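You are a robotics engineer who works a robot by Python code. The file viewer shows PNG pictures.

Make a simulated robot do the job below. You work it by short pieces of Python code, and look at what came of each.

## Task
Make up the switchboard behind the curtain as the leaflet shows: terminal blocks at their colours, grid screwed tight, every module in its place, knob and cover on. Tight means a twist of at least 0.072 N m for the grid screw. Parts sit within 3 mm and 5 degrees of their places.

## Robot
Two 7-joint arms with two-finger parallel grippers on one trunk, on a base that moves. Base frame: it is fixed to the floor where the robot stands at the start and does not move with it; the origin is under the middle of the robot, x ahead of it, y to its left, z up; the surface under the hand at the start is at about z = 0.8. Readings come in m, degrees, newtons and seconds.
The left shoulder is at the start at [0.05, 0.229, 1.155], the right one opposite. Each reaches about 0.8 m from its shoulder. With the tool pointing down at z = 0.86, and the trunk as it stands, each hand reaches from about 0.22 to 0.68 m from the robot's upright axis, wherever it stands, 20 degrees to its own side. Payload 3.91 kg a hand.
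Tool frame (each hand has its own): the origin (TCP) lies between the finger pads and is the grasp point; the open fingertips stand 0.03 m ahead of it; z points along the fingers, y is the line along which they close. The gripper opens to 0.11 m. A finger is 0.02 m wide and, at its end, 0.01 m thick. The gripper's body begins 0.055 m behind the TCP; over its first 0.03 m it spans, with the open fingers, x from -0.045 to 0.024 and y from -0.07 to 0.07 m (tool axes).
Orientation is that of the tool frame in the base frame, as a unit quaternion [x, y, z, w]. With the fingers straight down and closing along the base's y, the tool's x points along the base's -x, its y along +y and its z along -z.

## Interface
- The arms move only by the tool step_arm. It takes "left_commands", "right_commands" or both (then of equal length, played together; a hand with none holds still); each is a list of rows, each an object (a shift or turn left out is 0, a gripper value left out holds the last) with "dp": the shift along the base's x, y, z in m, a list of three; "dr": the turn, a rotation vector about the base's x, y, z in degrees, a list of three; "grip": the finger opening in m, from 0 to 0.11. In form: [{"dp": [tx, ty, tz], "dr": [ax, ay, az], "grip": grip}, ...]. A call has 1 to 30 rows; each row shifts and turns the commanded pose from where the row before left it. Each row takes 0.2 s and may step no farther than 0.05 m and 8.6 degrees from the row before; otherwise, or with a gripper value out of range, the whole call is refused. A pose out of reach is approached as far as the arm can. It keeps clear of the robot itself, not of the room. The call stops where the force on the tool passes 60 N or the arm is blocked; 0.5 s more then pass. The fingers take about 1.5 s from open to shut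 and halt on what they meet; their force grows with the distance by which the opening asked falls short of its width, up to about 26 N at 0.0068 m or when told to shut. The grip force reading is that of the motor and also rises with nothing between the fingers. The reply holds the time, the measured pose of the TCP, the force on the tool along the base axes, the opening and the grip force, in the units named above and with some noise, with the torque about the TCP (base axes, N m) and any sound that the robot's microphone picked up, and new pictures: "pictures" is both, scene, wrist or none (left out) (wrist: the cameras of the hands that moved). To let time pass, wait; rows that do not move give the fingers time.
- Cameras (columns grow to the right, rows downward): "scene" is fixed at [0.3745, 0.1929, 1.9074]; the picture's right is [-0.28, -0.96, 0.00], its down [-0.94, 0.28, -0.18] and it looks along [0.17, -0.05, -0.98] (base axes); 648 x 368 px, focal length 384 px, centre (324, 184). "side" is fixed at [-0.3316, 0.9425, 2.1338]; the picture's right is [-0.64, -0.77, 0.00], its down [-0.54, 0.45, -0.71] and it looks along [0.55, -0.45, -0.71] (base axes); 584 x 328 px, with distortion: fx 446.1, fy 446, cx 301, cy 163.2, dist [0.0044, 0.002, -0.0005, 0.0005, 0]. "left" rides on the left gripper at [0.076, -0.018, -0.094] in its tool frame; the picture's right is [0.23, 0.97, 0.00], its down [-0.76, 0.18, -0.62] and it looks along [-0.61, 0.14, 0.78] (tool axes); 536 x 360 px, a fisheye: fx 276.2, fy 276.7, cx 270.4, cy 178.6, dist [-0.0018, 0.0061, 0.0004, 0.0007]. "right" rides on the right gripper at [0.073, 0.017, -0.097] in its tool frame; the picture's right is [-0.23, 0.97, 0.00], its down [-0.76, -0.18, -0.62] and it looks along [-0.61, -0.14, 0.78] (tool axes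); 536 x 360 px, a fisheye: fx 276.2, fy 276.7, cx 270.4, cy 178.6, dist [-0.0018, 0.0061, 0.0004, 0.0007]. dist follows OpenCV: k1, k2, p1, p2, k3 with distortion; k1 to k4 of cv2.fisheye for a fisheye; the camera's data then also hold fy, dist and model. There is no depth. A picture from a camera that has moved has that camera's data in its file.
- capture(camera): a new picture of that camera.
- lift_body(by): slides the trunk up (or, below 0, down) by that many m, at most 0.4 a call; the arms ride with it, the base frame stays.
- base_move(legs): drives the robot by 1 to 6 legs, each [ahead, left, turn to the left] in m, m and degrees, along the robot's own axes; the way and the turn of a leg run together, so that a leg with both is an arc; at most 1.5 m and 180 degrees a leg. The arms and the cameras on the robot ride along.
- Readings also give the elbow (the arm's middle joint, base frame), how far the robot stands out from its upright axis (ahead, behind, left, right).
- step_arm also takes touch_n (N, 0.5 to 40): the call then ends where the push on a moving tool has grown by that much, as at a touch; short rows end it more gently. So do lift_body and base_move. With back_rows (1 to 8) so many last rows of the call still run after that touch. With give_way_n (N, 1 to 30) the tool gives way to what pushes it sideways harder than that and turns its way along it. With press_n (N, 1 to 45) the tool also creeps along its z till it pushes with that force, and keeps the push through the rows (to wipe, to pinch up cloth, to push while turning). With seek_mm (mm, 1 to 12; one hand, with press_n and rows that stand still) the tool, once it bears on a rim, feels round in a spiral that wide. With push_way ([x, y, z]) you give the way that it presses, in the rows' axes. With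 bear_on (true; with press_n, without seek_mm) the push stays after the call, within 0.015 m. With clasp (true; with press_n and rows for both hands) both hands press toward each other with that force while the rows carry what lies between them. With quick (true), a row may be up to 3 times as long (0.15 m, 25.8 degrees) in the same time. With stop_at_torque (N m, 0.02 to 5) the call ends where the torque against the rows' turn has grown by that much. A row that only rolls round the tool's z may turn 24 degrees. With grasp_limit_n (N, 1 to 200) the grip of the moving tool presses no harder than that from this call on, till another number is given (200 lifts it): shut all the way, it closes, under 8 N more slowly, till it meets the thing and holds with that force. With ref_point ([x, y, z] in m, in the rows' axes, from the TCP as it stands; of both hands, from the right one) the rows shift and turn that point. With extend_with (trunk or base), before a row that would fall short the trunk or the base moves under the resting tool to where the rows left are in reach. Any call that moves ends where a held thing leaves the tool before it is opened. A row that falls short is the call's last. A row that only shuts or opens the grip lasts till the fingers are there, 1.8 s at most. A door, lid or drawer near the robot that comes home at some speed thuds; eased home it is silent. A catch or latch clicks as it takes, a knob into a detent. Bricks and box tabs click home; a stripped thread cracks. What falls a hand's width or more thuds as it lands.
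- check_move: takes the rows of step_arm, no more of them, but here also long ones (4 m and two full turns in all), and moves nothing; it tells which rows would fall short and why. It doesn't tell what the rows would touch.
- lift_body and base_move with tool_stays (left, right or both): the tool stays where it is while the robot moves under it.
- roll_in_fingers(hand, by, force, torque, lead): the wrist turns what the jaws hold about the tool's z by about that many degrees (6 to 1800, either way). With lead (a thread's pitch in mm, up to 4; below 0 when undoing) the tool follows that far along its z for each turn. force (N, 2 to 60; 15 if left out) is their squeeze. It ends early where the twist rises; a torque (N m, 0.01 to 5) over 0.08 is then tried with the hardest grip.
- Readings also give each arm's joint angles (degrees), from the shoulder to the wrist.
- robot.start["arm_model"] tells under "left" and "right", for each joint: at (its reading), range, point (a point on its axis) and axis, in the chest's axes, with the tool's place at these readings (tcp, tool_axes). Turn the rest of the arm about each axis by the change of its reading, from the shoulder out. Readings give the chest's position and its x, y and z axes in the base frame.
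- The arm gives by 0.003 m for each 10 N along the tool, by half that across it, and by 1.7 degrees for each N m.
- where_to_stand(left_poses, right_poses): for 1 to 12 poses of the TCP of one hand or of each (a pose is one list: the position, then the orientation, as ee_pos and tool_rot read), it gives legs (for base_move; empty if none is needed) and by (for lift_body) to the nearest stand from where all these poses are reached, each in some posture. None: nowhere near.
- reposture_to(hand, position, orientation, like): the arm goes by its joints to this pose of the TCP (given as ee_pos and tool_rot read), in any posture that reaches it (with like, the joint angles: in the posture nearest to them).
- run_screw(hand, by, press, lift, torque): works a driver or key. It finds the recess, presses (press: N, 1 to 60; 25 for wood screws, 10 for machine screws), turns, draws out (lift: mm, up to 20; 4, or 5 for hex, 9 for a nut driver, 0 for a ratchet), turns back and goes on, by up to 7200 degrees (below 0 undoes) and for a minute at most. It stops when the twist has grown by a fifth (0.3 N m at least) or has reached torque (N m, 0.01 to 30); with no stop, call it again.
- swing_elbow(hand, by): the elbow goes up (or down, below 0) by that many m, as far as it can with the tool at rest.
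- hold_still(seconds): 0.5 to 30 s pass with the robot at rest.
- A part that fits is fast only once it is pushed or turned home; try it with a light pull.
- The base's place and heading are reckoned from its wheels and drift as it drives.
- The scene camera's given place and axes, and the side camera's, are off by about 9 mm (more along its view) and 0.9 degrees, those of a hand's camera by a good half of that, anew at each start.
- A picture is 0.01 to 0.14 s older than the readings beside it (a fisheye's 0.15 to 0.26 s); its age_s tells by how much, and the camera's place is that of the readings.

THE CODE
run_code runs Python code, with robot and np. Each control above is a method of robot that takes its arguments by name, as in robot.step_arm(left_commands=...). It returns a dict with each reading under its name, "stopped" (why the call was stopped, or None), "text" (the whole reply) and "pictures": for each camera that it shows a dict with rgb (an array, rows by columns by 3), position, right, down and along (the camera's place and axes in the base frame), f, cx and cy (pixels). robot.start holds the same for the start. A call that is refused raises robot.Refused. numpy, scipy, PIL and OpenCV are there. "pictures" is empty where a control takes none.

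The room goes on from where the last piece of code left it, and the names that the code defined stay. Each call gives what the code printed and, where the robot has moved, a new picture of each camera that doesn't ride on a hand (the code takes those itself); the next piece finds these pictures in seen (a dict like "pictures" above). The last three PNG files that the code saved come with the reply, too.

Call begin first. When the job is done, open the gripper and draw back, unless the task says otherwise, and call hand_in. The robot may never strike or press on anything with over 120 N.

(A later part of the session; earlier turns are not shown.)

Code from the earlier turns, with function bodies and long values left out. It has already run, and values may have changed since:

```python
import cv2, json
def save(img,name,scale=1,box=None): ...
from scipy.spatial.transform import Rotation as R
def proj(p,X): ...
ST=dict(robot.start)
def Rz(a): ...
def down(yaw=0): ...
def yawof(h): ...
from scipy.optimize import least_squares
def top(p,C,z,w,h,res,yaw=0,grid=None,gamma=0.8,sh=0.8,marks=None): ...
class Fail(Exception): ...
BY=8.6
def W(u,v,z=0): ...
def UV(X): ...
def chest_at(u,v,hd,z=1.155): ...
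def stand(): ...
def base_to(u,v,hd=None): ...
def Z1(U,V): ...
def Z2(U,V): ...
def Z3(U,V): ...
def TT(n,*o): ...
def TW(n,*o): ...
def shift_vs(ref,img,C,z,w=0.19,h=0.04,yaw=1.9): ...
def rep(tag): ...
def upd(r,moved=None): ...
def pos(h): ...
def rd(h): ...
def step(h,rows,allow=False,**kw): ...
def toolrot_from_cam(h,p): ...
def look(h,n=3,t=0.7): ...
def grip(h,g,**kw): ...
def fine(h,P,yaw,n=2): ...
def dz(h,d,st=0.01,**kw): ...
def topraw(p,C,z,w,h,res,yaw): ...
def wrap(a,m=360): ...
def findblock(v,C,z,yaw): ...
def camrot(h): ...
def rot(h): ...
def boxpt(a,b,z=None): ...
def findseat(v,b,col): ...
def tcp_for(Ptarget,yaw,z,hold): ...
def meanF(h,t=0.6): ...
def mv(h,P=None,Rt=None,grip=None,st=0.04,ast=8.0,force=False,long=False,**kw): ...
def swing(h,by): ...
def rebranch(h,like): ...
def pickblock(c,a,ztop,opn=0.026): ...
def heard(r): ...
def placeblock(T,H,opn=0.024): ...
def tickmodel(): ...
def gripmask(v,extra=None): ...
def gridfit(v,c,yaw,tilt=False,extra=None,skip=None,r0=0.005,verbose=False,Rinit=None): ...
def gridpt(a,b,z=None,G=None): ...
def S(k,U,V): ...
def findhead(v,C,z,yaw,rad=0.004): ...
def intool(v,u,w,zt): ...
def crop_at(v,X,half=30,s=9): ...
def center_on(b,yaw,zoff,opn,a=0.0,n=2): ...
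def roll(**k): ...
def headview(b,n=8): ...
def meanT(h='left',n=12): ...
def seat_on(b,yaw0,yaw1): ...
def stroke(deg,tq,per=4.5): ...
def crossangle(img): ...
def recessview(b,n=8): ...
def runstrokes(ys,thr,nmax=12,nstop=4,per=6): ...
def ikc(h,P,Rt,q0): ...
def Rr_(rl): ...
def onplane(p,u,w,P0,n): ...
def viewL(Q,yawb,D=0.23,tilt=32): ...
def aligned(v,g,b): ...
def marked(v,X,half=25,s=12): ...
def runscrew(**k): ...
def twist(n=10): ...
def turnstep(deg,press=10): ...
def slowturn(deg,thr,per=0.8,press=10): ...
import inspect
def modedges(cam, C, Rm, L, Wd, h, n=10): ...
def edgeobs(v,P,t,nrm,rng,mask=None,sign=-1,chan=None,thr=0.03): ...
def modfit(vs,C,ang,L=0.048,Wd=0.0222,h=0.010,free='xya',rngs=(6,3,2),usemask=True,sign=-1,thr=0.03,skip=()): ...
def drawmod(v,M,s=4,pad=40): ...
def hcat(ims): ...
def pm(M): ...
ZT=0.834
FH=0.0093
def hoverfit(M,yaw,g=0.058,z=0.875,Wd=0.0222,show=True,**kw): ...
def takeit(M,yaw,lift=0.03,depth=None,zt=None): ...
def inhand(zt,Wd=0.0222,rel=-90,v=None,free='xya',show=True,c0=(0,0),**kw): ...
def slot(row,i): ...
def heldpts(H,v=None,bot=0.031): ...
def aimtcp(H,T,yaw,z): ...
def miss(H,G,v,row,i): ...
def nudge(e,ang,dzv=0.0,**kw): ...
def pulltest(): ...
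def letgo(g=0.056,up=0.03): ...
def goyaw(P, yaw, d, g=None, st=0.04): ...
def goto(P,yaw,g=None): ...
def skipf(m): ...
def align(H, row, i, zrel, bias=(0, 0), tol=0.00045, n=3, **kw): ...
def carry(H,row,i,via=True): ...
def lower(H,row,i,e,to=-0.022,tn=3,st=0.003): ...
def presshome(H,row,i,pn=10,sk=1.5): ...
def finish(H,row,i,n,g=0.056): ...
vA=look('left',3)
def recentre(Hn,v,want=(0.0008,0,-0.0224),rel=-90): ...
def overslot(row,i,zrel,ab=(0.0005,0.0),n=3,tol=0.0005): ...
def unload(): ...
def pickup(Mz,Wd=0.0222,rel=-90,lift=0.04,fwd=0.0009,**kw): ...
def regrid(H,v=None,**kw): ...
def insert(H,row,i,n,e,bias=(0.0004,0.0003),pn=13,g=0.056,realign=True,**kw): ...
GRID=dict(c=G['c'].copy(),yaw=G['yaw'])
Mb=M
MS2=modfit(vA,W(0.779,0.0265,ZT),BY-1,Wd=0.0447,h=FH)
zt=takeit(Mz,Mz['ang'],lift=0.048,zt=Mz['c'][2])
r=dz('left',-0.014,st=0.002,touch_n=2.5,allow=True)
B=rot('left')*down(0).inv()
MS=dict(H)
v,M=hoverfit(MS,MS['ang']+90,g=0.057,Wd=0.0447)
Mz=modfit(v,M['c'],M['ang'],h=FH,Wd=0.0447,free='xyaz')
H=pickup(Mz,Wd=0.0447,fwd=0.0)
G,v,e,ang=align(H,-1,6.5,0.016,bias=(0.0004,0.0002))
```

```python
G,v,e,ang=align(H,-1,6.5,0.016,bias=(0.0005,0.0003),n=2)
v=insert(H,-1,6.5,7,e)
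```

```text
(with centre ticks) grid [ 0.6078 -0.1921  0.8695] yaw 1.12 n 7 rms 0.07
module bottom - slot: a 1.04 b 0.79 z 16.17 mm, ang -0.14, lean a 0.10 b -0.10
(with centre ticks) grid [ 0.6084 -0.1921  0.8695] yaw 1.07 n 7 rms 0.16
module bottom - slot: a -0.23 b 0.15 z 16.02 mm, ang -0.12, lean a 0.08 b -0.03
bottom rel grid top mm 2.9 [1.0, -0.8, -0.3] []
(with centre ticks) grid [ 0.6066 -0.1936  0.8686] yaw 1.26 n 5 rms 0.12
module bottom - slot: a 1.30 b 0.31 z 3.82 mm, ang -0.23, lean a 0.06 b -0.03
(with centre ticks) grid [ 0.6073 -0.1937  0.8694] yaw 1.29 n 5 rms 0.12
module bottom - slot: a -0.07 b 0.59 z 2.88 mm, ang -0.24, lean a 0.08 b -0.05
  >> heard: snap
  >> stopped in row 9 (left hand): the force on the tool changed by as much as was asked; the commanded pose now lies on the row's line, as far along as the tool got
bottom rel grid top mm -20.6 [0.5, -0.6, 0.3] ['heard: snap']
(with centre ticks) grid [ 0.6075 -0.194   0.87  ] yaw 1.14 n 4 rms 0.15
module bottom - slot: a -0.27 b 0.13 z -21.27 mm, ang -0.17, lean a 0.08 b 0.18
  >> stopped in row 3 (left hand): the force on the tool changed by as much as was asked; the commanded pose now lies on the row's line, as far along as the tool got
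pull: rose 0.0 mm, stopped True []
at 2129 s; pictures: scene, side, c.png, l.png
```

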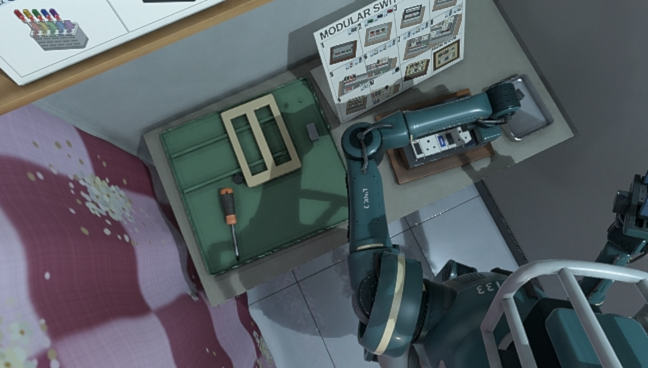

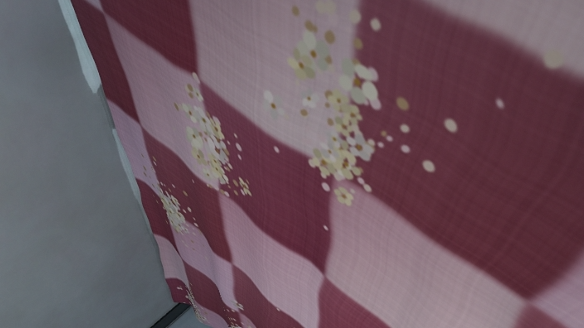

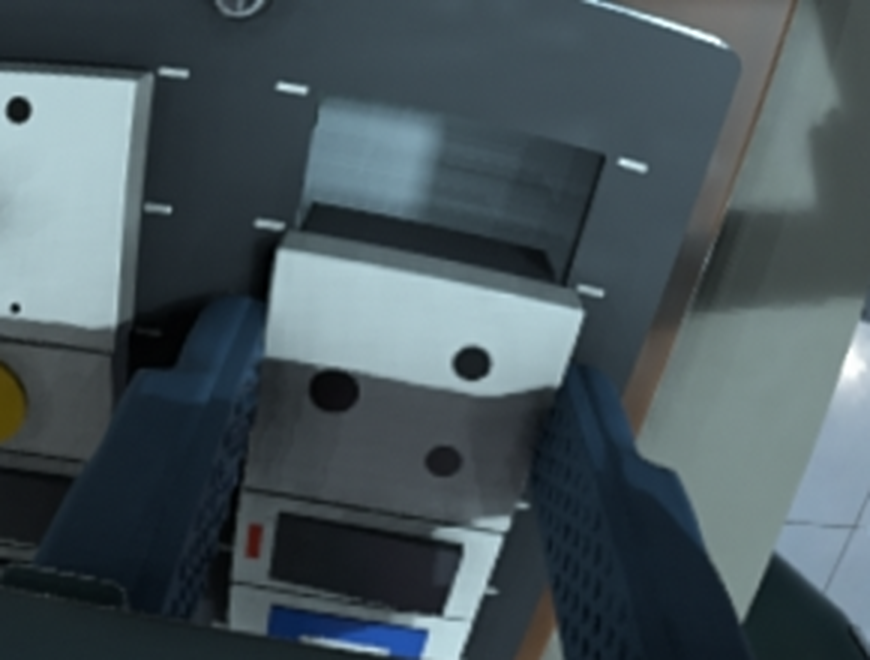

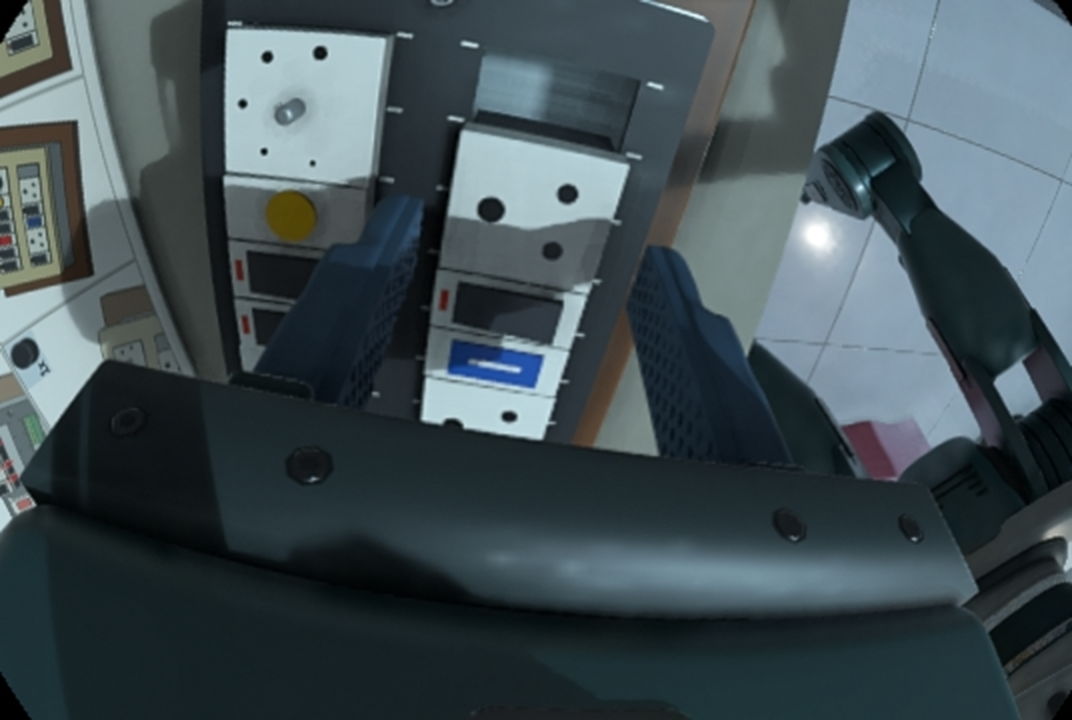

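```python
mv('left',[*pos('left')[:2],0.97],None)
goto(W(0.64,0.04,0.96),BY+170,0.058)
Mb2=dict(Mb); Mb2['ang']=Mb['ang']+180
goto([*Mb['c'][:2],0.91],Mb2['ang']+90)
v,M=hoverfit(Mb2,Mb2['ang']+90,g=0.057,thr=0.012)
Mz=modfit(v,M['c'],M['ang'],h=FH,free='xyaz',thr=0.012); pm(Mz)
```

```text
q [62.4, 89.5, -63.2, 116.2, -90.7, 89.4, 56.8] elbow [0.503 0.305 1.153]
q [61.4, 78.3, -66.4, 94.1, -96.1, 86.1, 138.9] elbow [0.537 0.266 1.122]
UV [0.7225 0.0324 0.834 ] ang(bench) 173.9 LWh [48.  22.2  9.3] [1, 5, 10, 10] rms 0.10 inl 1.00
offset in tool mm [-0.4 -1.  41.2] yaw 89.7 q [57.9, 76.9, -68.1, 92.6, -97.9, 81.2, 138.8]
UV [0.7225 0.0324 0.834 ] ang(bench) 173.9 LWh [48.  22.2  9.3] [1, 5, 10, 10] rms 0.10 inl 1.00
at 2139 s; pictures: scene, side, m.png
```

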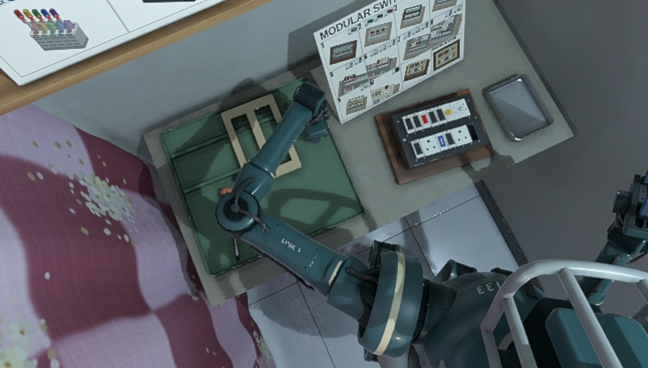

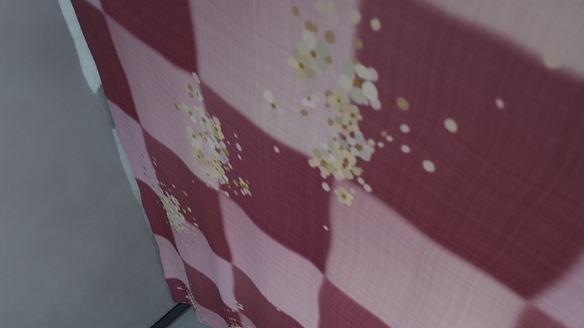

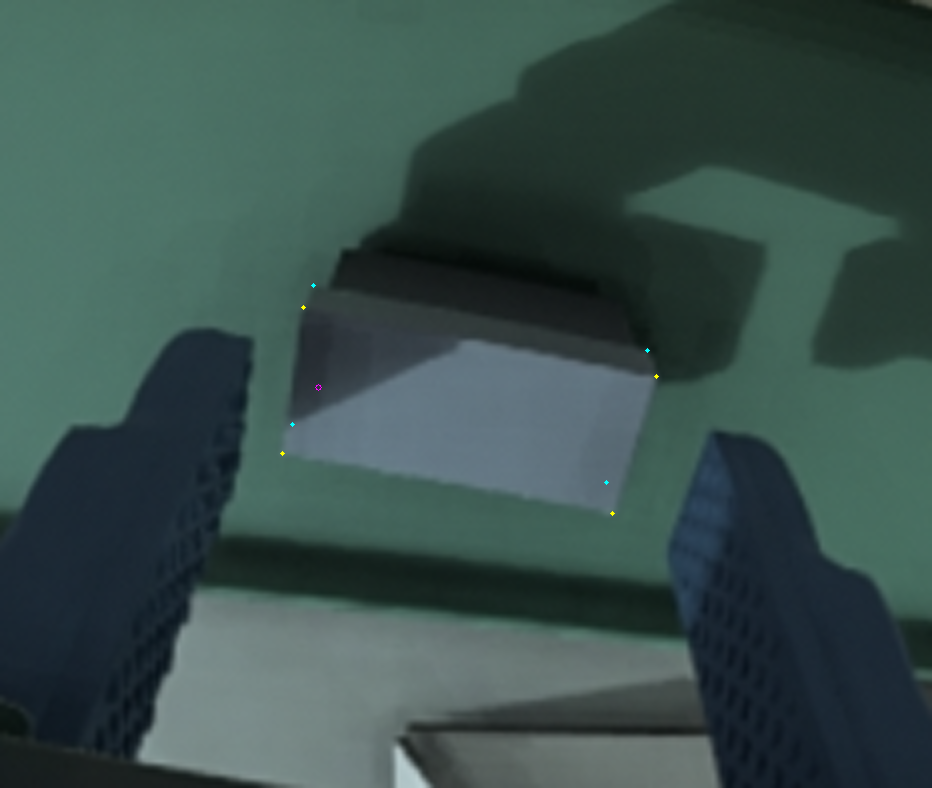

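```python
H=pickup(Mz,thr=0.012)
mv('left',[*pos('left')[:2],0.93],None)
goto(W(0.62,0.03,0.965),BY+170)
carry(H,-1,8)
v=look('left',3); save(v['rgb'],'l.png',2)
G,v=regrid(H,v,skip=skipf); e,ang=miss(H,G,v,-1,8)
```

```text
in hand: fwd 2.20 left 1.89 z -22.11  ang -90.4 [48.  22.2  9.3] [2, 4, 10, 10] rms 0.20 inl 0.85
in hand: fwd 0.51 left 0.74 z -22.11  ang -89.9 [48.  22.2  9.3] [1, 5, 10, 10] rms 0.11 inl 1.00
gap 0.047 26.1 [0.1, -0.2, 0.1]
in hand: fwd 0.63 left -0.24 z -22.11  ang -90.1 [48.  22.2  9.3] [1, 5, 1, 10] rms 0.12 inl 0.94
in hand: fwd 1.16 left 0.10 z -23.36  ang -90.2 [48.  22.2  9.3] [1, 5, 1, 10] rms 0.10 inl 1.00
in hand: fwd 0.98 left 0.00 z -22.92  ang -90.1 [48.  22.2  9.3] [1, 5, 1, 10] rms 0.10 inl 1.00
q [60.1, 89.6, -59.8, 120.1, -90.0, 90.4, 60.8] elbow [0.504 0.305 1.154]
q [80.2, 15.2, -74.7, 76.6, -102.4, 99.9, 1.8] elbow [ 0.557 -0.063  1.108]
Traceback (most recent call last):
  File "code201", line 6, in <module>
    G,v=regrid(H,v,skip=skipf); e,ang=miss(H,G,v,-1,8)
        ~~~~~~^^^^^^^^^^^^^^^^
  File "code183", line 7, in regrid
    sk=kw.get('skip'); G=gridfit(v,GRID['c'],GRID['yaw'],extra=ex,r0=0.004,skip=lambda m: sk(m) and abs(m[0]-0.0093)>0.001); print('(with centre ticks)',end=' ')
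                         ~~~~~~~^^^^^^^^^^^^^^^^^^^^^^^^^^^^^^^^^^^^^^^^^^^^^^^^^^^^^^^^^^^^^^^^^^^^^^^^^^^^^^^^^^^^^^^^^^^
  File "code72", line 37, in gridfit
    if len(idx)<4: raise Fail(f'only {len(idx)} ticks')
                   ^^^^^^^^^^^^^^^^^^^^^^^^^^^^^^^^^^^^
Fail: only 3 ticks
at 2156 s; pictures: scene, side, h.png, l.png
```

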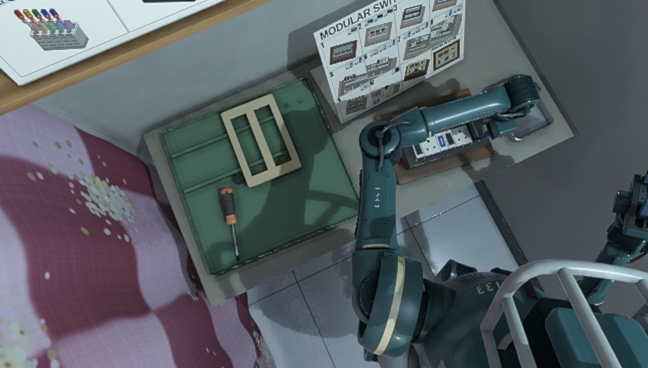

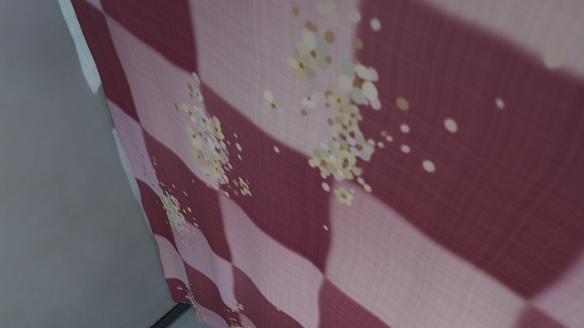

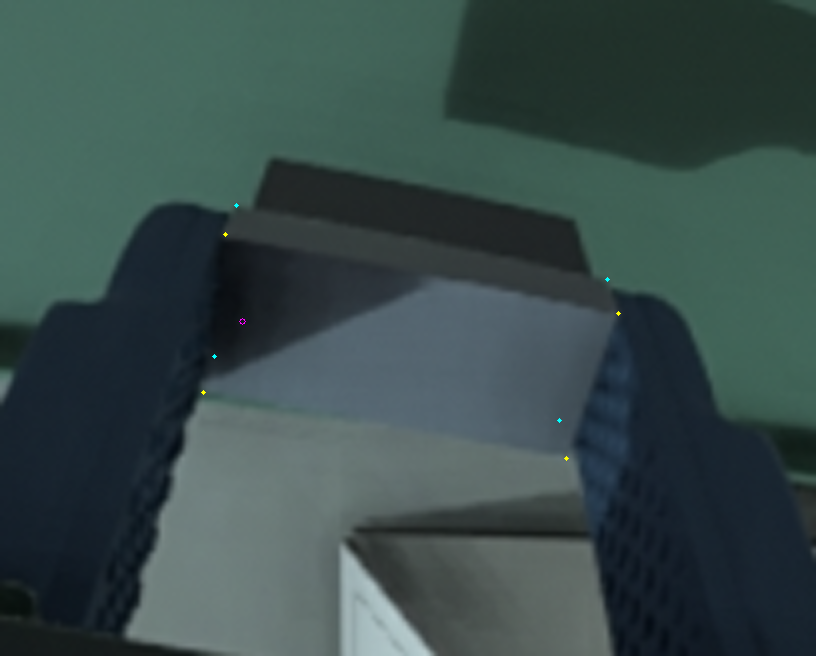

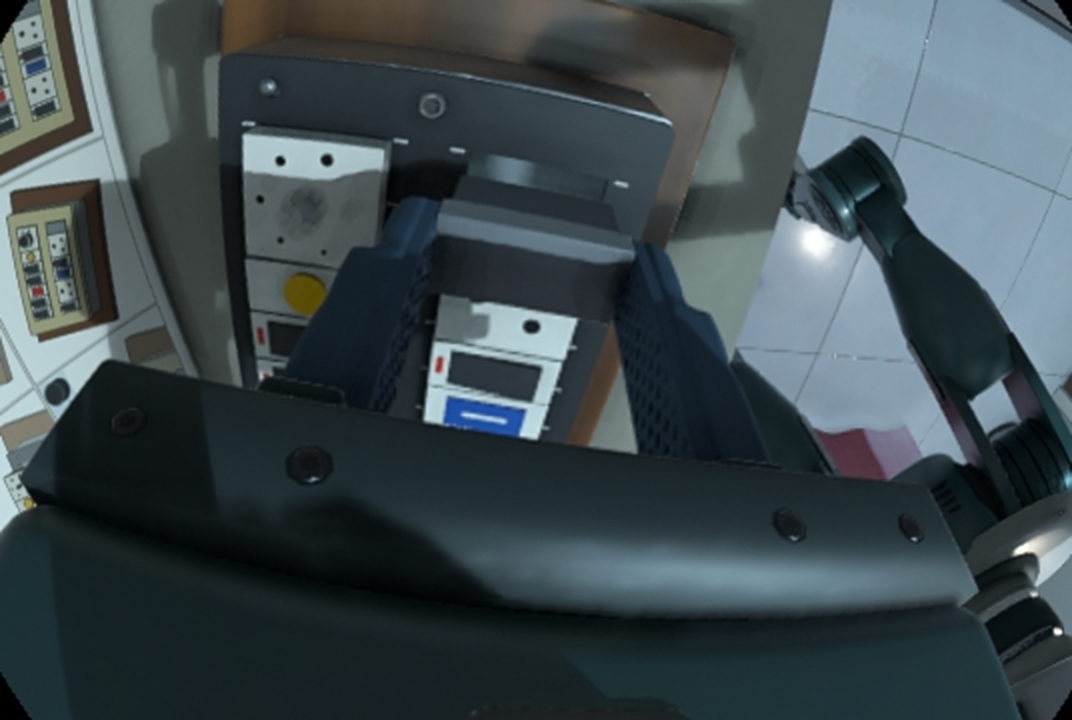

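```python
src=inspect.getsource(gridfit).replace('def gridfit(','def gridfit3(').replace('if len(idx)<4','if len(idx)<3').replace('mask[int(w)-4:int(w)+5,int(u)-4:int(u)+5]','mask[int(w)-1:int(w)+2,int(u)-1:int(u)+2]')
exec(src)
regrid0=regrid
def regrid(H,v=None,**kw):
    v=look('left',3) if v is None else v
    ex=heldpts(dict(H,L=0.044,W=0.020)) if H is not None else None
    G=gridfit3(v,GRID['c'],GRID['yaw'],extra=ex,r0=0.004,skip=lambda m: m[1]>-0.085 or m[0]>0.05)
    print('grid',G['c'].round(4),'yaw %.2f n %d rms %.2f'%(G['yaw'],G['n'],G['rms']))
    return G,v
G,v=regrid(H,v); e,ang=miss(H,G,v,-1,8)
G4=gridfit3(v,GRID['c'],GRID['yaw'],extra=heldpts(H),r0=0.004,skip=lambda m: m[1]>-0.085); print(G4); miss(H,G4,v,-1,8)
assert np.hypot(*e[:2])<0.003 and abs(G['yaw']-1.15)<0.5
G,v,e,ang=align(H,-1,8,0.016,bias=(0.0004,0.0002))
save(v['rgb'][0:220,130:420],'c.png',3)
```

```text
grid [ 0.6081 -0.1927  0.8679] yaw 1.16 n 3 rms 0.06
module bottom - slot: a 0.75 b -0.73 z 20.31 mm, ang -0.11, lean a -0.14 b 0.10
{'c': array([ 0.6081, -0.1928,  0.8681]), 'yaw': np.float64(1.144631345200769), 'tilt': array([0., 0.]), 'n': 4, 'rms': 0.06599816771334376}
module bottom - slot: a 0.73 b -0.65 z 20.07 mm, ang -0.09, lean a -0.14 b 0.10
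grid [ 0.6081 -0.1927  0.8678] yaw 1.16 n 3 rms 0.04
module bottom - slot: a 0.75 b -0.76 z 20.41 mm, ang -0.11, lean a -0.15 b 0.10
grid [ 0.608  -0.1919  0.8684] yaw 1.17 n 3 rms 0.05
module bottom - slot: a 0.71 b -0.70 z 15.57 mm, ang -0.11, lean a -0.12 b 0.17
grid [ 0.6075 -0.1923  0.8686] yaw 1.12 n 3 rms 0.03
module bottom - slot: a 1.04 b 0.20 z 15.73 mm, ang -0.08, lean a -0.08 b 0.12
at 2159 s; pictures: scene, side, c.png
```

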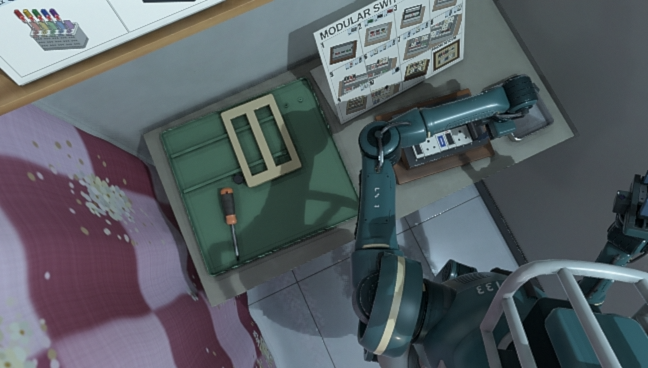

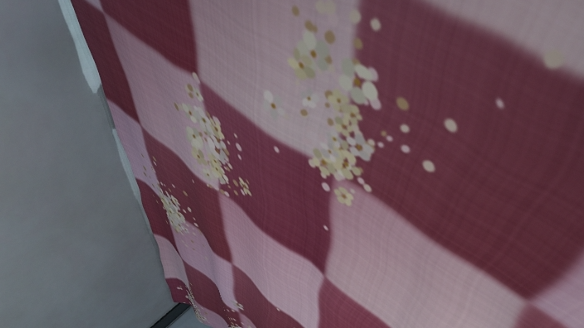

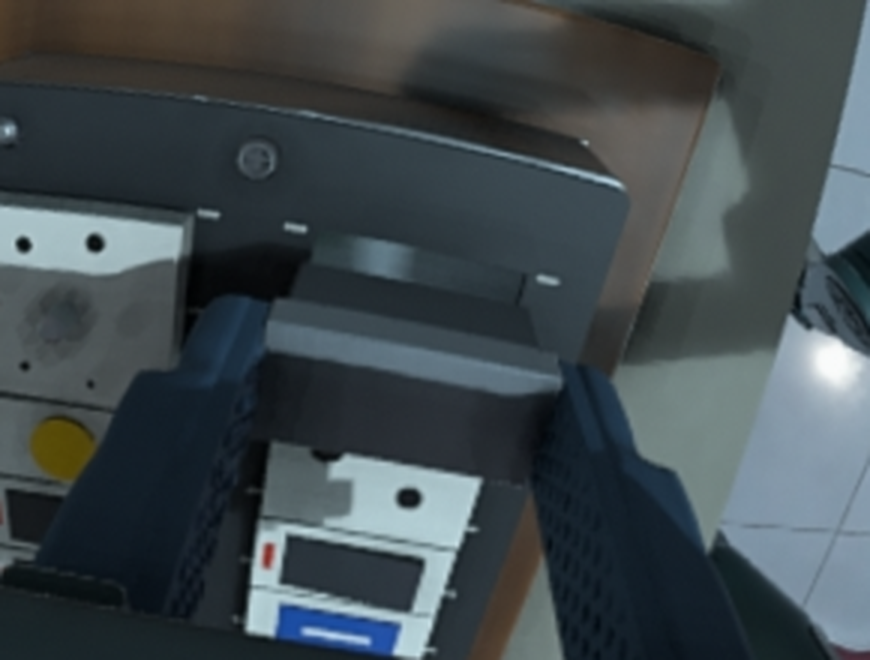

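```python
d,r=lower(H,-1,8,e,to=0.003); assert not r['stopped']
G,v,e,ang=align(H,-1,8,0.003,bias=(0.0004,0.0003),n=2,tol=0.0006)
d,r=lower(H,-1,8,e); s=any('snap' in x for x in heard(r))
v=look('left',3); save(v['rgb'][0:220,130:420],'c.png',3)
try:
    G,v=regrid(H,v); e,ang=miss(H,G,v,-1,8)
except Fail as x: print(x)
```

```text
bottom rel grid top mm 3.1 [0.7, -0.8, 0.0] []
grid [ 0.6076 -0.1931  0.8691] yaw 1.09 n 3 rms 0.05
module bottom - slot: a 1.09 b 0.79 z 2.77 mm, ang -0.11, lean a -0.06 b 0.14
grid [ 0.6076 -0.1925  0.8682] yaw 1.06 n 3 rms 0.04
module bottom - slot: a 0.79 b -0.21 z 3.80 mm, ang -0.10, lean a -0.11 b 0.13
  >> stopped in row 5 (left hand): the force on the tool changed by as much as was asked; the commanded pose now lies on the row's line, as far along as the tool got
bottom rel grid top mm -3.7 [0.5, 0.7, 0.1] []
grid [ 0.6075 -0.1926  0.8689] yaw 1.22 n 3 rms 0.02
module bottom - slot: a 0.48 b -0.05 z -4.34 mm, ang -0.12, lean a -0.05 b 0.10
at 2165 s; pictures: scene, side, c.png
```

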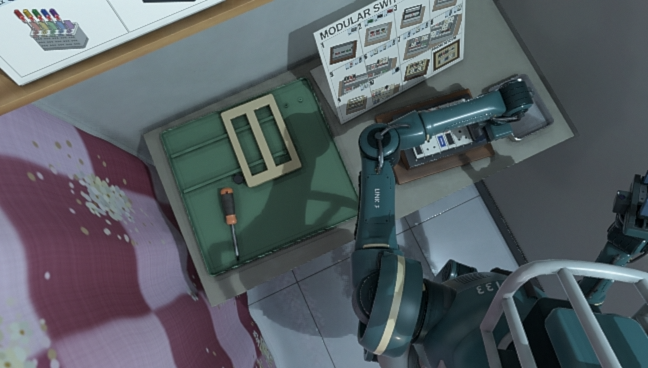

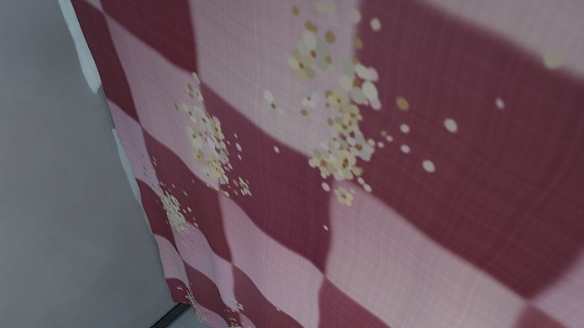

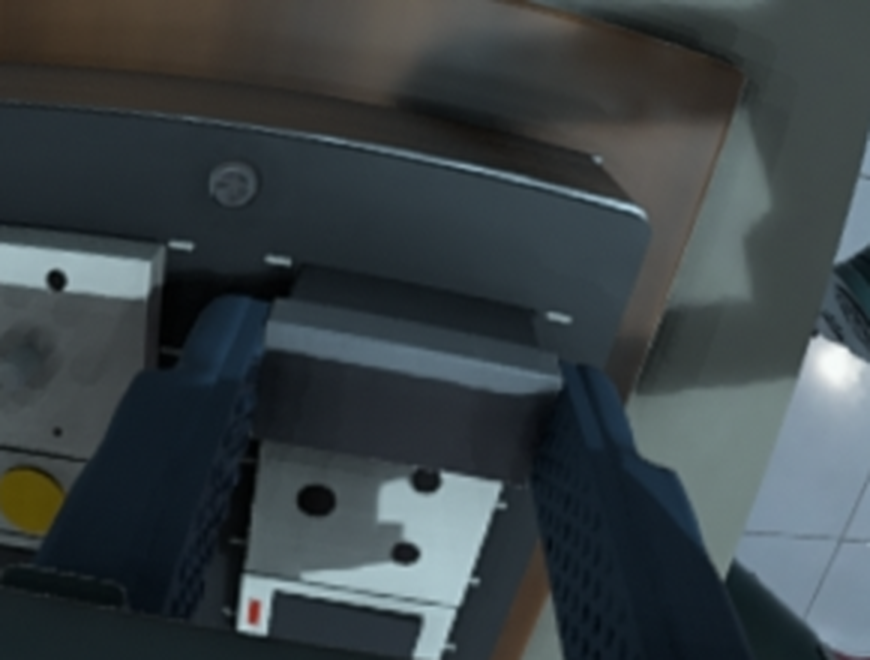

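```python
step('left',[{'dp':[0,0,0.001]},{'dp':[0.0,0.0006,0.0]}],allow=True); print(ST['left_contact_force'])
G,v=regrid(H); e,ang=miss(H,G,v,-1,8)
d,r=lower(H,-1,8,e,tn=3.5,st=0.002); s=any('snap' in x for x in heard(r))
v=look('left',3); save(v['rgb'][0:220,130:420],'c.png',3)
try:
    G,v=regrid(H,v); e,ang=miss(H,G,v,-1,8)
except Fail as x: print(x)
```

```text
[0.0, -0.3, -0.3]
grid [ 0.608  -0.1925  0.8686] yaw 1.18 n 3 rms 0.05
module bottom - slot: a -0.40 b 0.18 z -2.28 mm, ang -0.12, lean a -0.08 b 0.02
  >> stopped in row 5 (left hand): the force on the tool changed by as much as was asked; the commanded pose now lies on the row's line, as far along as the tool got
bottom rel grid top mm -7.9 [0.6, 0.7, -1.5] []
grid [ 0.6073 -0.1936  0.8697] yaw 1.08 n 3 rms 0.13
module bottom - slot: a 0.55 b 0.80 z -8.97 mm, ang -0.12, lean a -0.07 b 0.09
at 2168 s; pictures: scene, side, c.png
```

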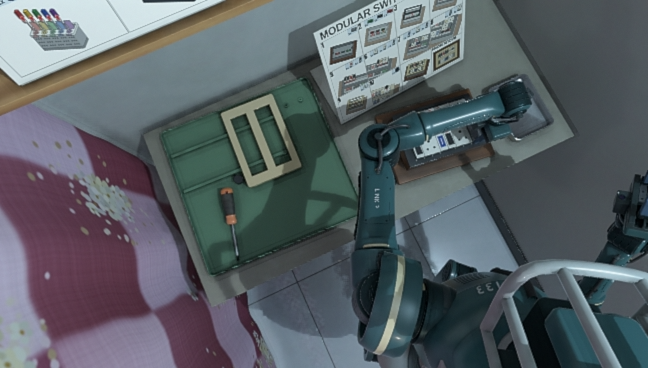

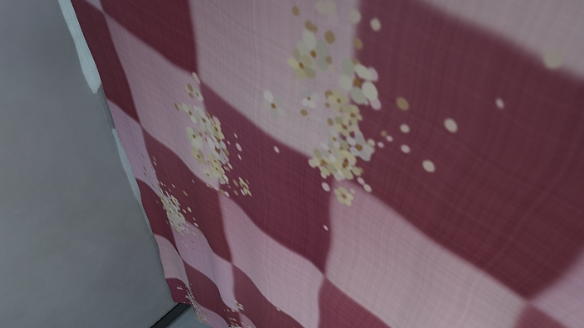

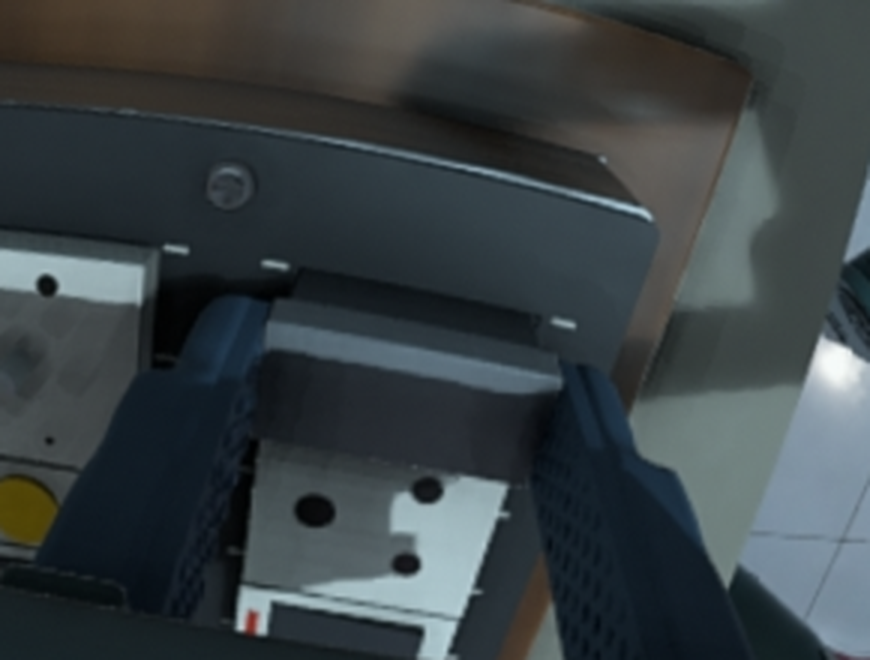

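```python
s=presshome(H,-1,8,pn=13,sk=1.0)
assert s
unload(); v=finish(H,-1,8,8)
mv('left',[*pos('left')[:2],0.975],None)
goto(gridpt(-0.025,0.0,0.985),GRID['yaw'],0.10)
vF=look('left',4); save(vF['rgb'],'l.png',2)
save(top(vF,GRID['c'],0.8795,0.26,0.18,0.00025,GRID['yaw'],grid=0.0225),'t.png')
```

```text
>> the left tool went since the first touch: [0.0005, -0.0004, -0.0068]
  >> heard: snap
  >> stopped in row 3 (left hand): it sank and bears again, or is held from two sides; the commanded pose is now the measured one
sank -13.4 [-2.3, 0.7, 2.2] ['heard: snap'] took 11.6
F [-2.8, 0.8, 0.4]
F [-0.3, -0.3, -0.2]
  >> stopped in row 3 (left hand): the force on the tool changed by as much as was asked; the commanded pose now lies on the row's line, as far along as the tool got
pull: rose -0.8 mm, stopped True []
q [83.2, 30.5, -76.8, 92.4, -95.5, 100.1, -86.6] elbow [0.584 0.015 1.124]
at 2190 s; pictures: scene, side, l.png, t.png
```

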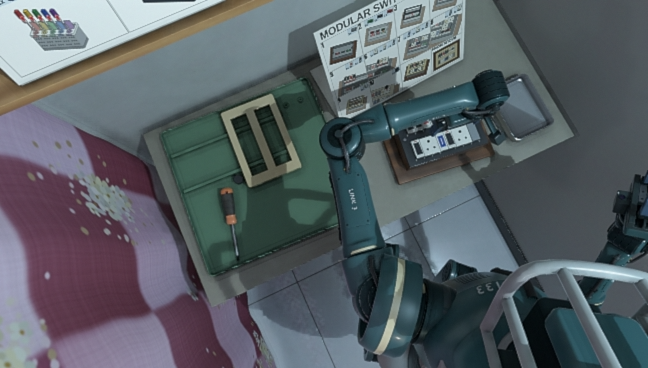

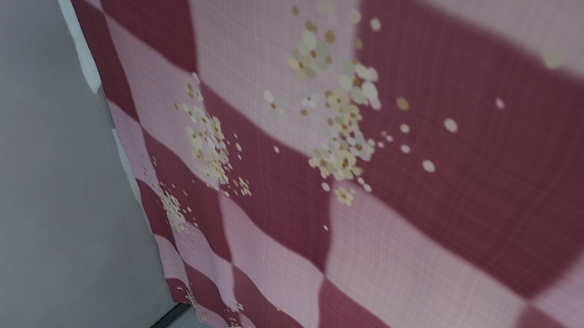

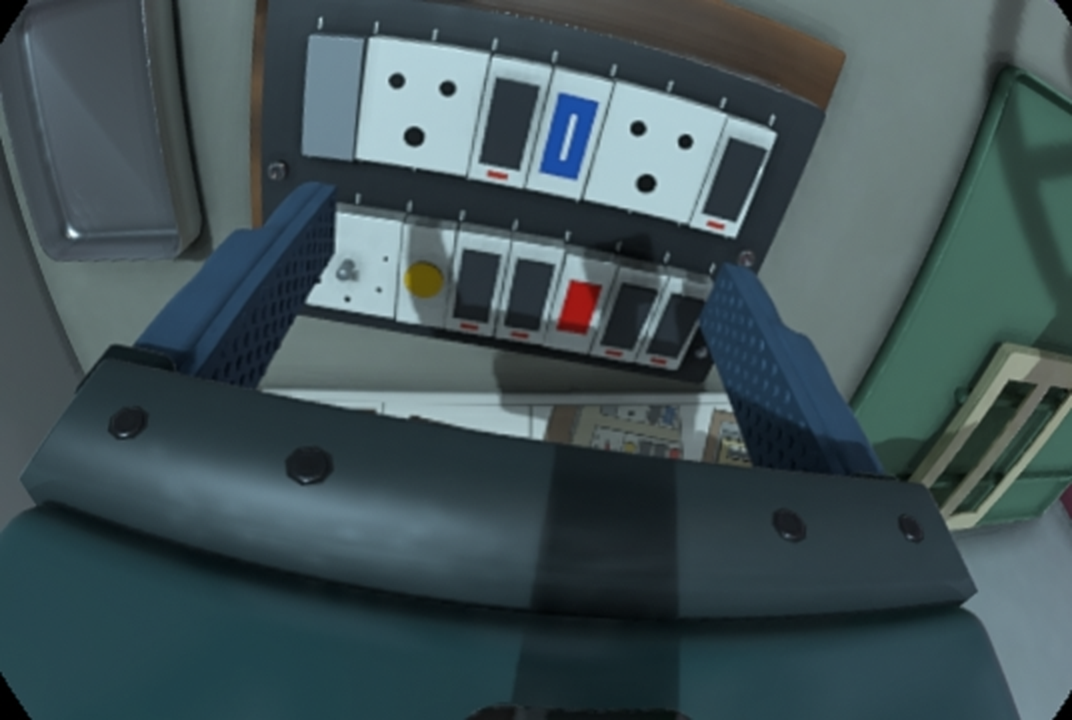

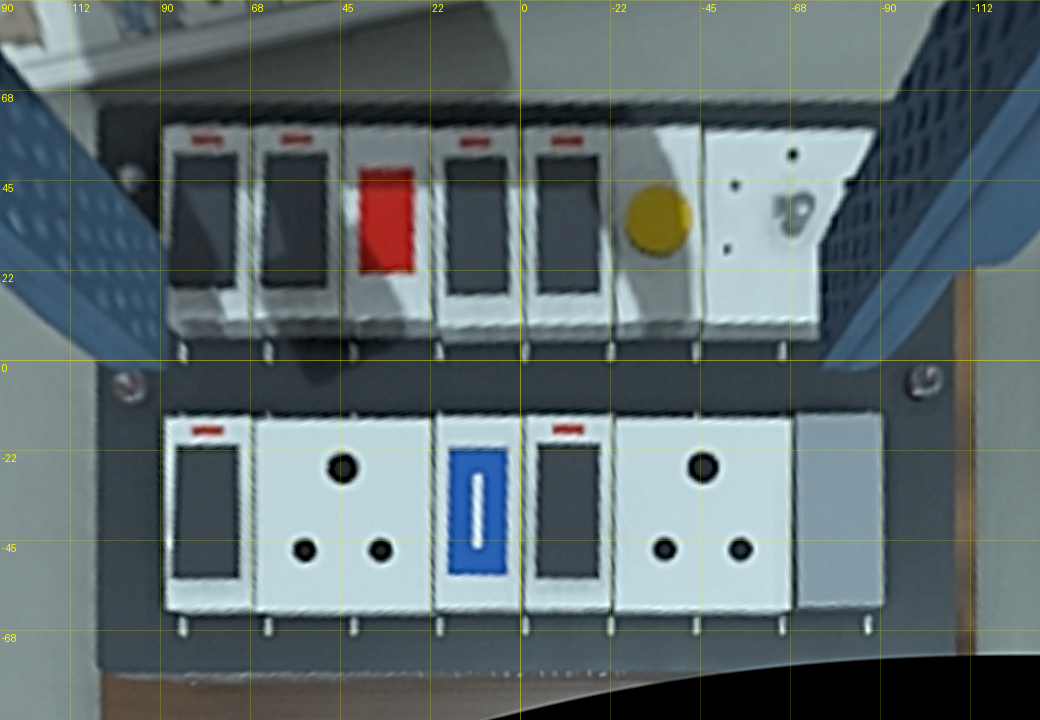

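```python
regrid=regrid0
goto(W(0.62,0.0,0.98),BY+50,0.06)
goto(W(0.765,0.13,0.97),BY+90)
vc1=look('left',3); save(vc1['rgb'],'l.png',2)
save(top(vc1,W(0.765,0.17,0),0.829,0.2,0.27,0.00025,BY,grid=0.02),'t.png')
goto(W(0.70,0.17,0.90),BY+0)
vc2=look('left',3); save(vc2['rgb'],'l2.png',2)
```

```text
q [73.7, 83.2, -69.4, 118.1, -89.0, 94.9, -55.2] elbow [0.524 0.282 1.146]
q [70.0, 86.1, -67.3, 83.5, -91.6, 92.5, -52.8] elbow [0.515 0.298 1.148]
q [64.1, 99.6, -79.5, 98.8, -88.0, 74.4, -140.3] elbow [0.463 0.336 1.169]
at 2201 s; pictures: scene, side, l.png, t.png, l2.png
```

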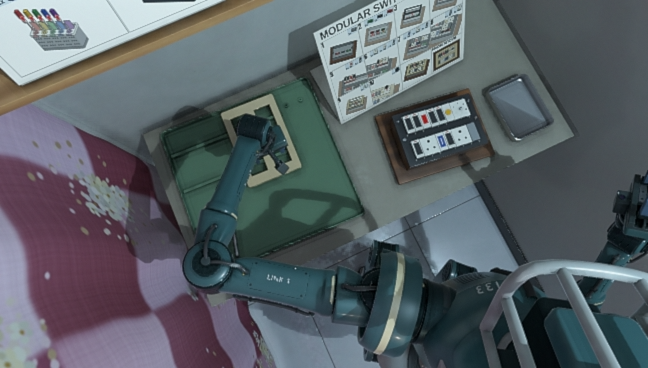

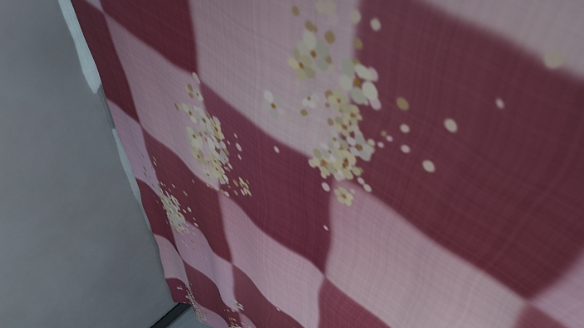

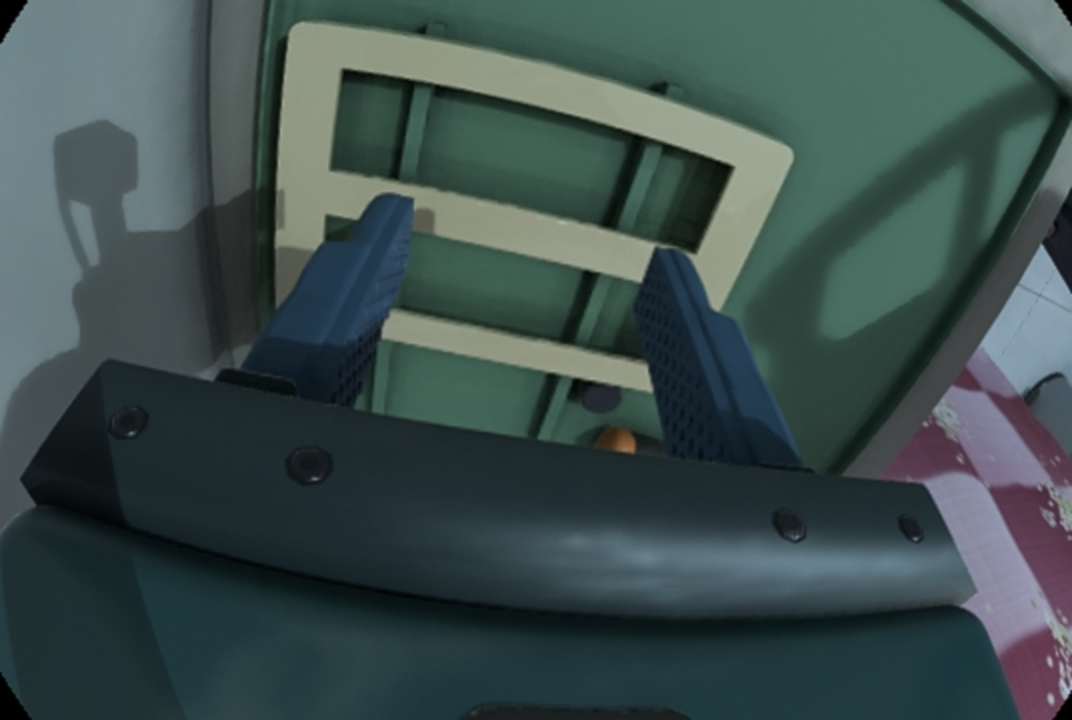

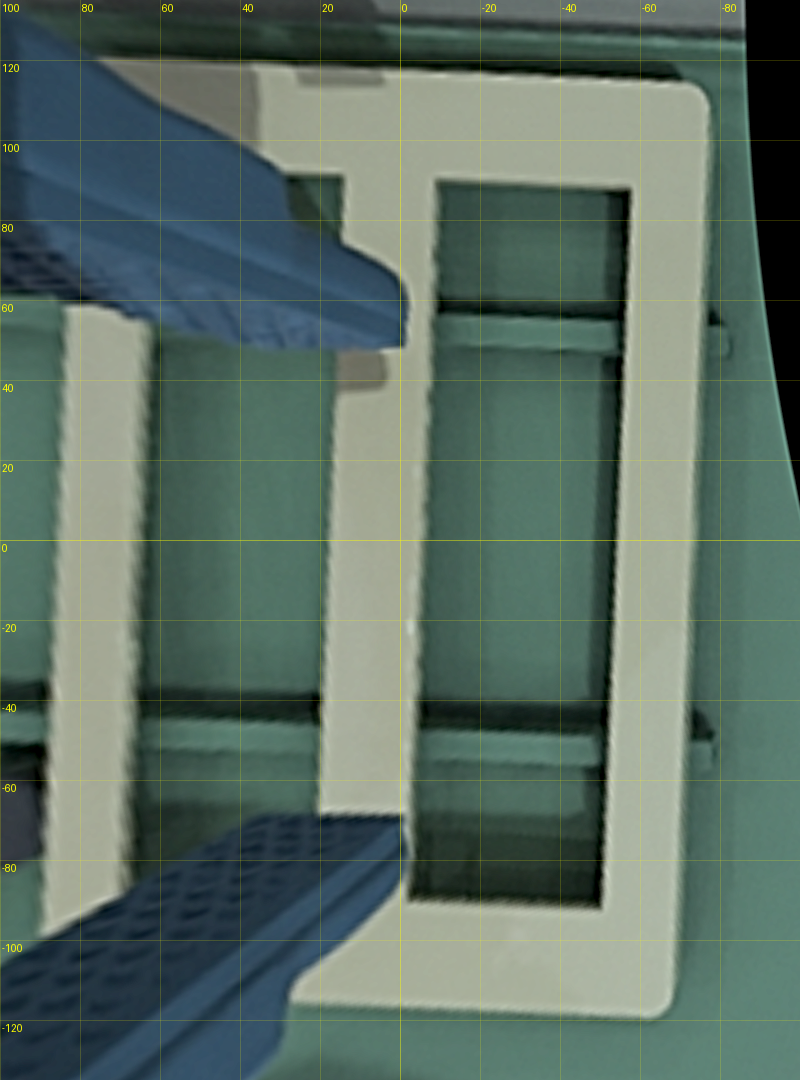

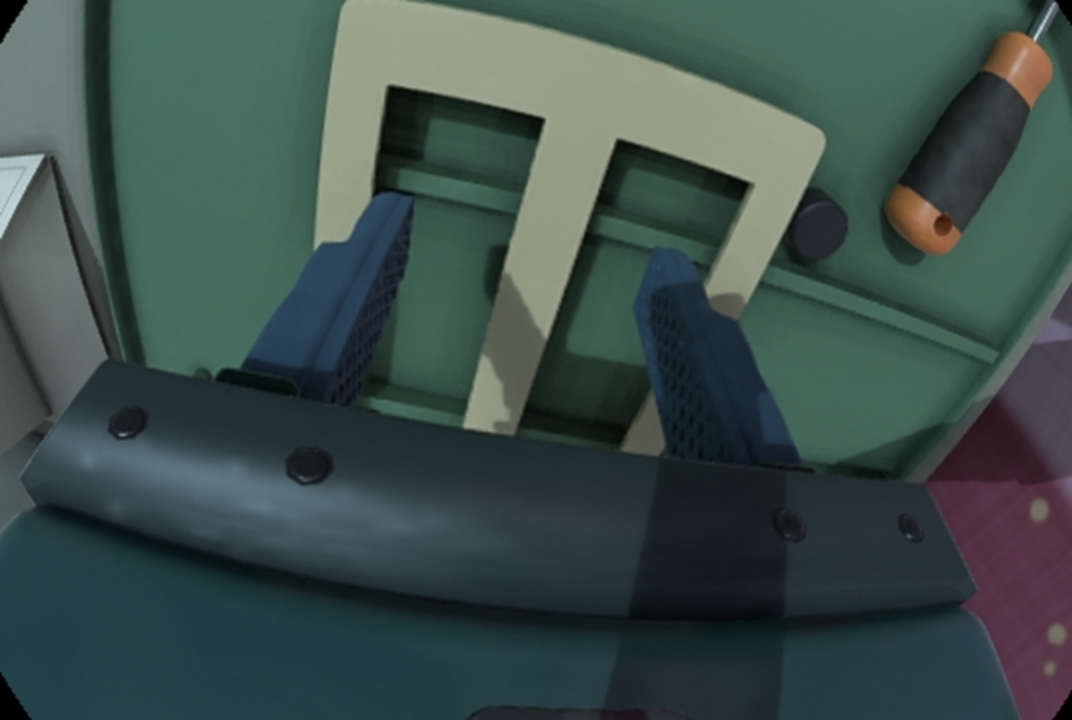

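```python
CV=dict(L=0.234,W=0.159,l=0.181,i=0.0235,o=0.121,t=0.0025,h=0.012)
def covedges(cam,C,Rm,p):
    out=[]
    def add(ax,val,sg,lo,hi,n,depth):
        t=np.zeros(3); t[1-ax]=1; nrm=np.zeros(3); nrm[ax]=sg
        P=np.zeros((n,3)); P[:,ax]=val; P[:,1-ax]=np.linspace(lo,hi,n)
        sees=np.dot(cam-(C+Rm.apply(P[n//2])),Rm.apply(nrm))>0
        if sees: P[:,2]=-depth
        out.append((C+Rm.apply(P),Rm.apply(t),Rm.apply(nrm),sees))
    for s in(1,-1):
        add(0,s*p['L']/2,s,-0.068,0.068,14,p['h']); add(1,s*p['W']/2,s,-0.105,0.105,20,p['h'])
        add(1,s*p['i']/2,s,-0.085,0.085,24,p['t']); add(1,s*p['o']/2,-s,-0.085,0.085,24,p['t'])
        for s2 in(1,-1): add(0,s*p['l']/2,-s,s2*0.016,s2*0.056,8,p['t'])
    return out
def covfit(vs,C,ang,free='xyaz',rngs=(6,3,2),chan='R',masks=None,thr=0.02,dims=None,outer=True):
    if isinstance(vs,dict): vs=[vs]
    par=dict(dims or CV,x=C[0],y=C[1],z=C[2],a=np.radians(ang),p=0.,q=0.)
    masks=masks or [gripmask(v) for v in vs]
    def ch(v):
        I=v['rgb'].astype(np.float32)
        return I[...,0]/255 if chan=='R' else cv2.GaussianBlur((I[...,0]-I[...,2])/(I[...,0]+I[...,2]+20),(0,0),0.6)*2
    chs=[ch(v) for v in vs]
    def model(pp,v): return covedges(v['position'],np.array([pp['x'],pp['y'],pp['z']]),Rz(np.degrees(pp['a']))*R.from_rotvec([pp['p'],pp['q'],0]),pp)
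    for rng in rngs:
        obs=[]
        for k,v in enumerate(vs):
            for e,(P,t,nrm,sees) in enumerate(model(par,v)):
                if e%6<2 and (sees or not outer): continue
                o=edgeobs(v,P,t,nrm,rng,masks[k],-1,chan=chs[k],thr=thr)
                if o: obs.append((k,e,[a[0] for a in o],np.array([a[1] for a in o]),np.array([a[2] for a in o])))
        x0=np.array([par[c] for c in free])
        def f(x):
            pp=dict(par); pp.update(zip(free,x)); ms=[model(pp,v) for v in vs]
            return np.concatenate([((proj(vs[k],ms[k][e][0][ii])-uv)*N).sum(1) for k,e,ii,uv,N in obs]+[(np.array(x)-x0)*[1 if c in 'apq' else 30 for c in free]])
        s=least_squares(f,x0,loss='cauchy',f_scale=0.4,x_scale=[0.01 if c in 'apq' else 0.001 for c in free]); par.update(zip(free,s.x))
    e_=s.fun[:-len(free)]
    return dict(c=np.array([par['x'],par['y'],par['z']]),ang=float(np.degrees(par['a'])),tilt=np.degrees([par['p'],par['q']]),dims={k:par[k] for k in CV},n=len(e_),rms=float(np.sqrt(np.median(e_**2))),inl=float((np.abs(e_)<0.8).mean()))
def pc(M): print('UV',UV(M['c']).round(4),'ang %.2f'%wrap(M['ang']-BY),'tilt',M['tilt'].round(2),{k:round(x*1000,1) for k,x in M['dims'].items()},M['n'],'rms %.2f inl %.2f'%(M['rms'],M['inl']))
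def drawcov(v,M,s=2):
    im=np.ascontiguousarray(cv2.resize(v['rgb'],None,fx=s,fy=s,interpolation=cv2.INTER_CUBIC).astype(np.uint8))
    for P,t,n,sees in covedges(v['position'],M['c'],Rz(M['ang'])*R.from_rotvec(np.r_[np.radians(M['tilt']),0]),M['dims']):
        for p in proj(v,P): cv2.circle(im,tuple(int(x) for x in np.round((p+.5)*s-.5)),1,(0,255,255) if sees else (255,0,255),-1)
    return im
C0=W(0.765,0.176,0.829)
for vv in(vc1,vc2): pc(covfit(vv,C0,BY-2.3))
MC=covfit([vc1,vc2],C0,BY-2.3,free='xyazLWliot'); pc(MC)
save(drawcov(vc2,MC),'l2.png'); save(vc2['rgb'][20:120,170:420],'c.png',5)
```

```text
UV [0.7656 0.1761 0.8291] ang -2.32 tilt [0. 0.] {'L': 234.0, 'W': 159.0, 'l': 181.0, 'i': 23.5, 'o': 121.0, 't': 2.5, 'h': 12.0} 121 rms 0.20 inl 0.81
UV [0.7651 0.1761 0.828 ] ang -2.41 tilt [0. 0.] {'L': 234.0, 'W': 159.0, 'l': 181.0, 'i': 23.5, 'o': 121.0, 't': 2.5, 'h': 12.0} 65 rms 0.39 inl 0.91
UV [0.7653 0.176  0.8294] ang -2.37 tilt [0. 0.] {'L': np.float64(234.0), 'W': np.float64(157.8), 'l': np.float64(182.0), 'i': np.float64(22.5), 'o': np.float64(120.8), 't': np.float64(2.2), 'h': 12.0} 188 rms 0.10 inl 0.97
at 2201 s; pictures: l2.png, c.png
```

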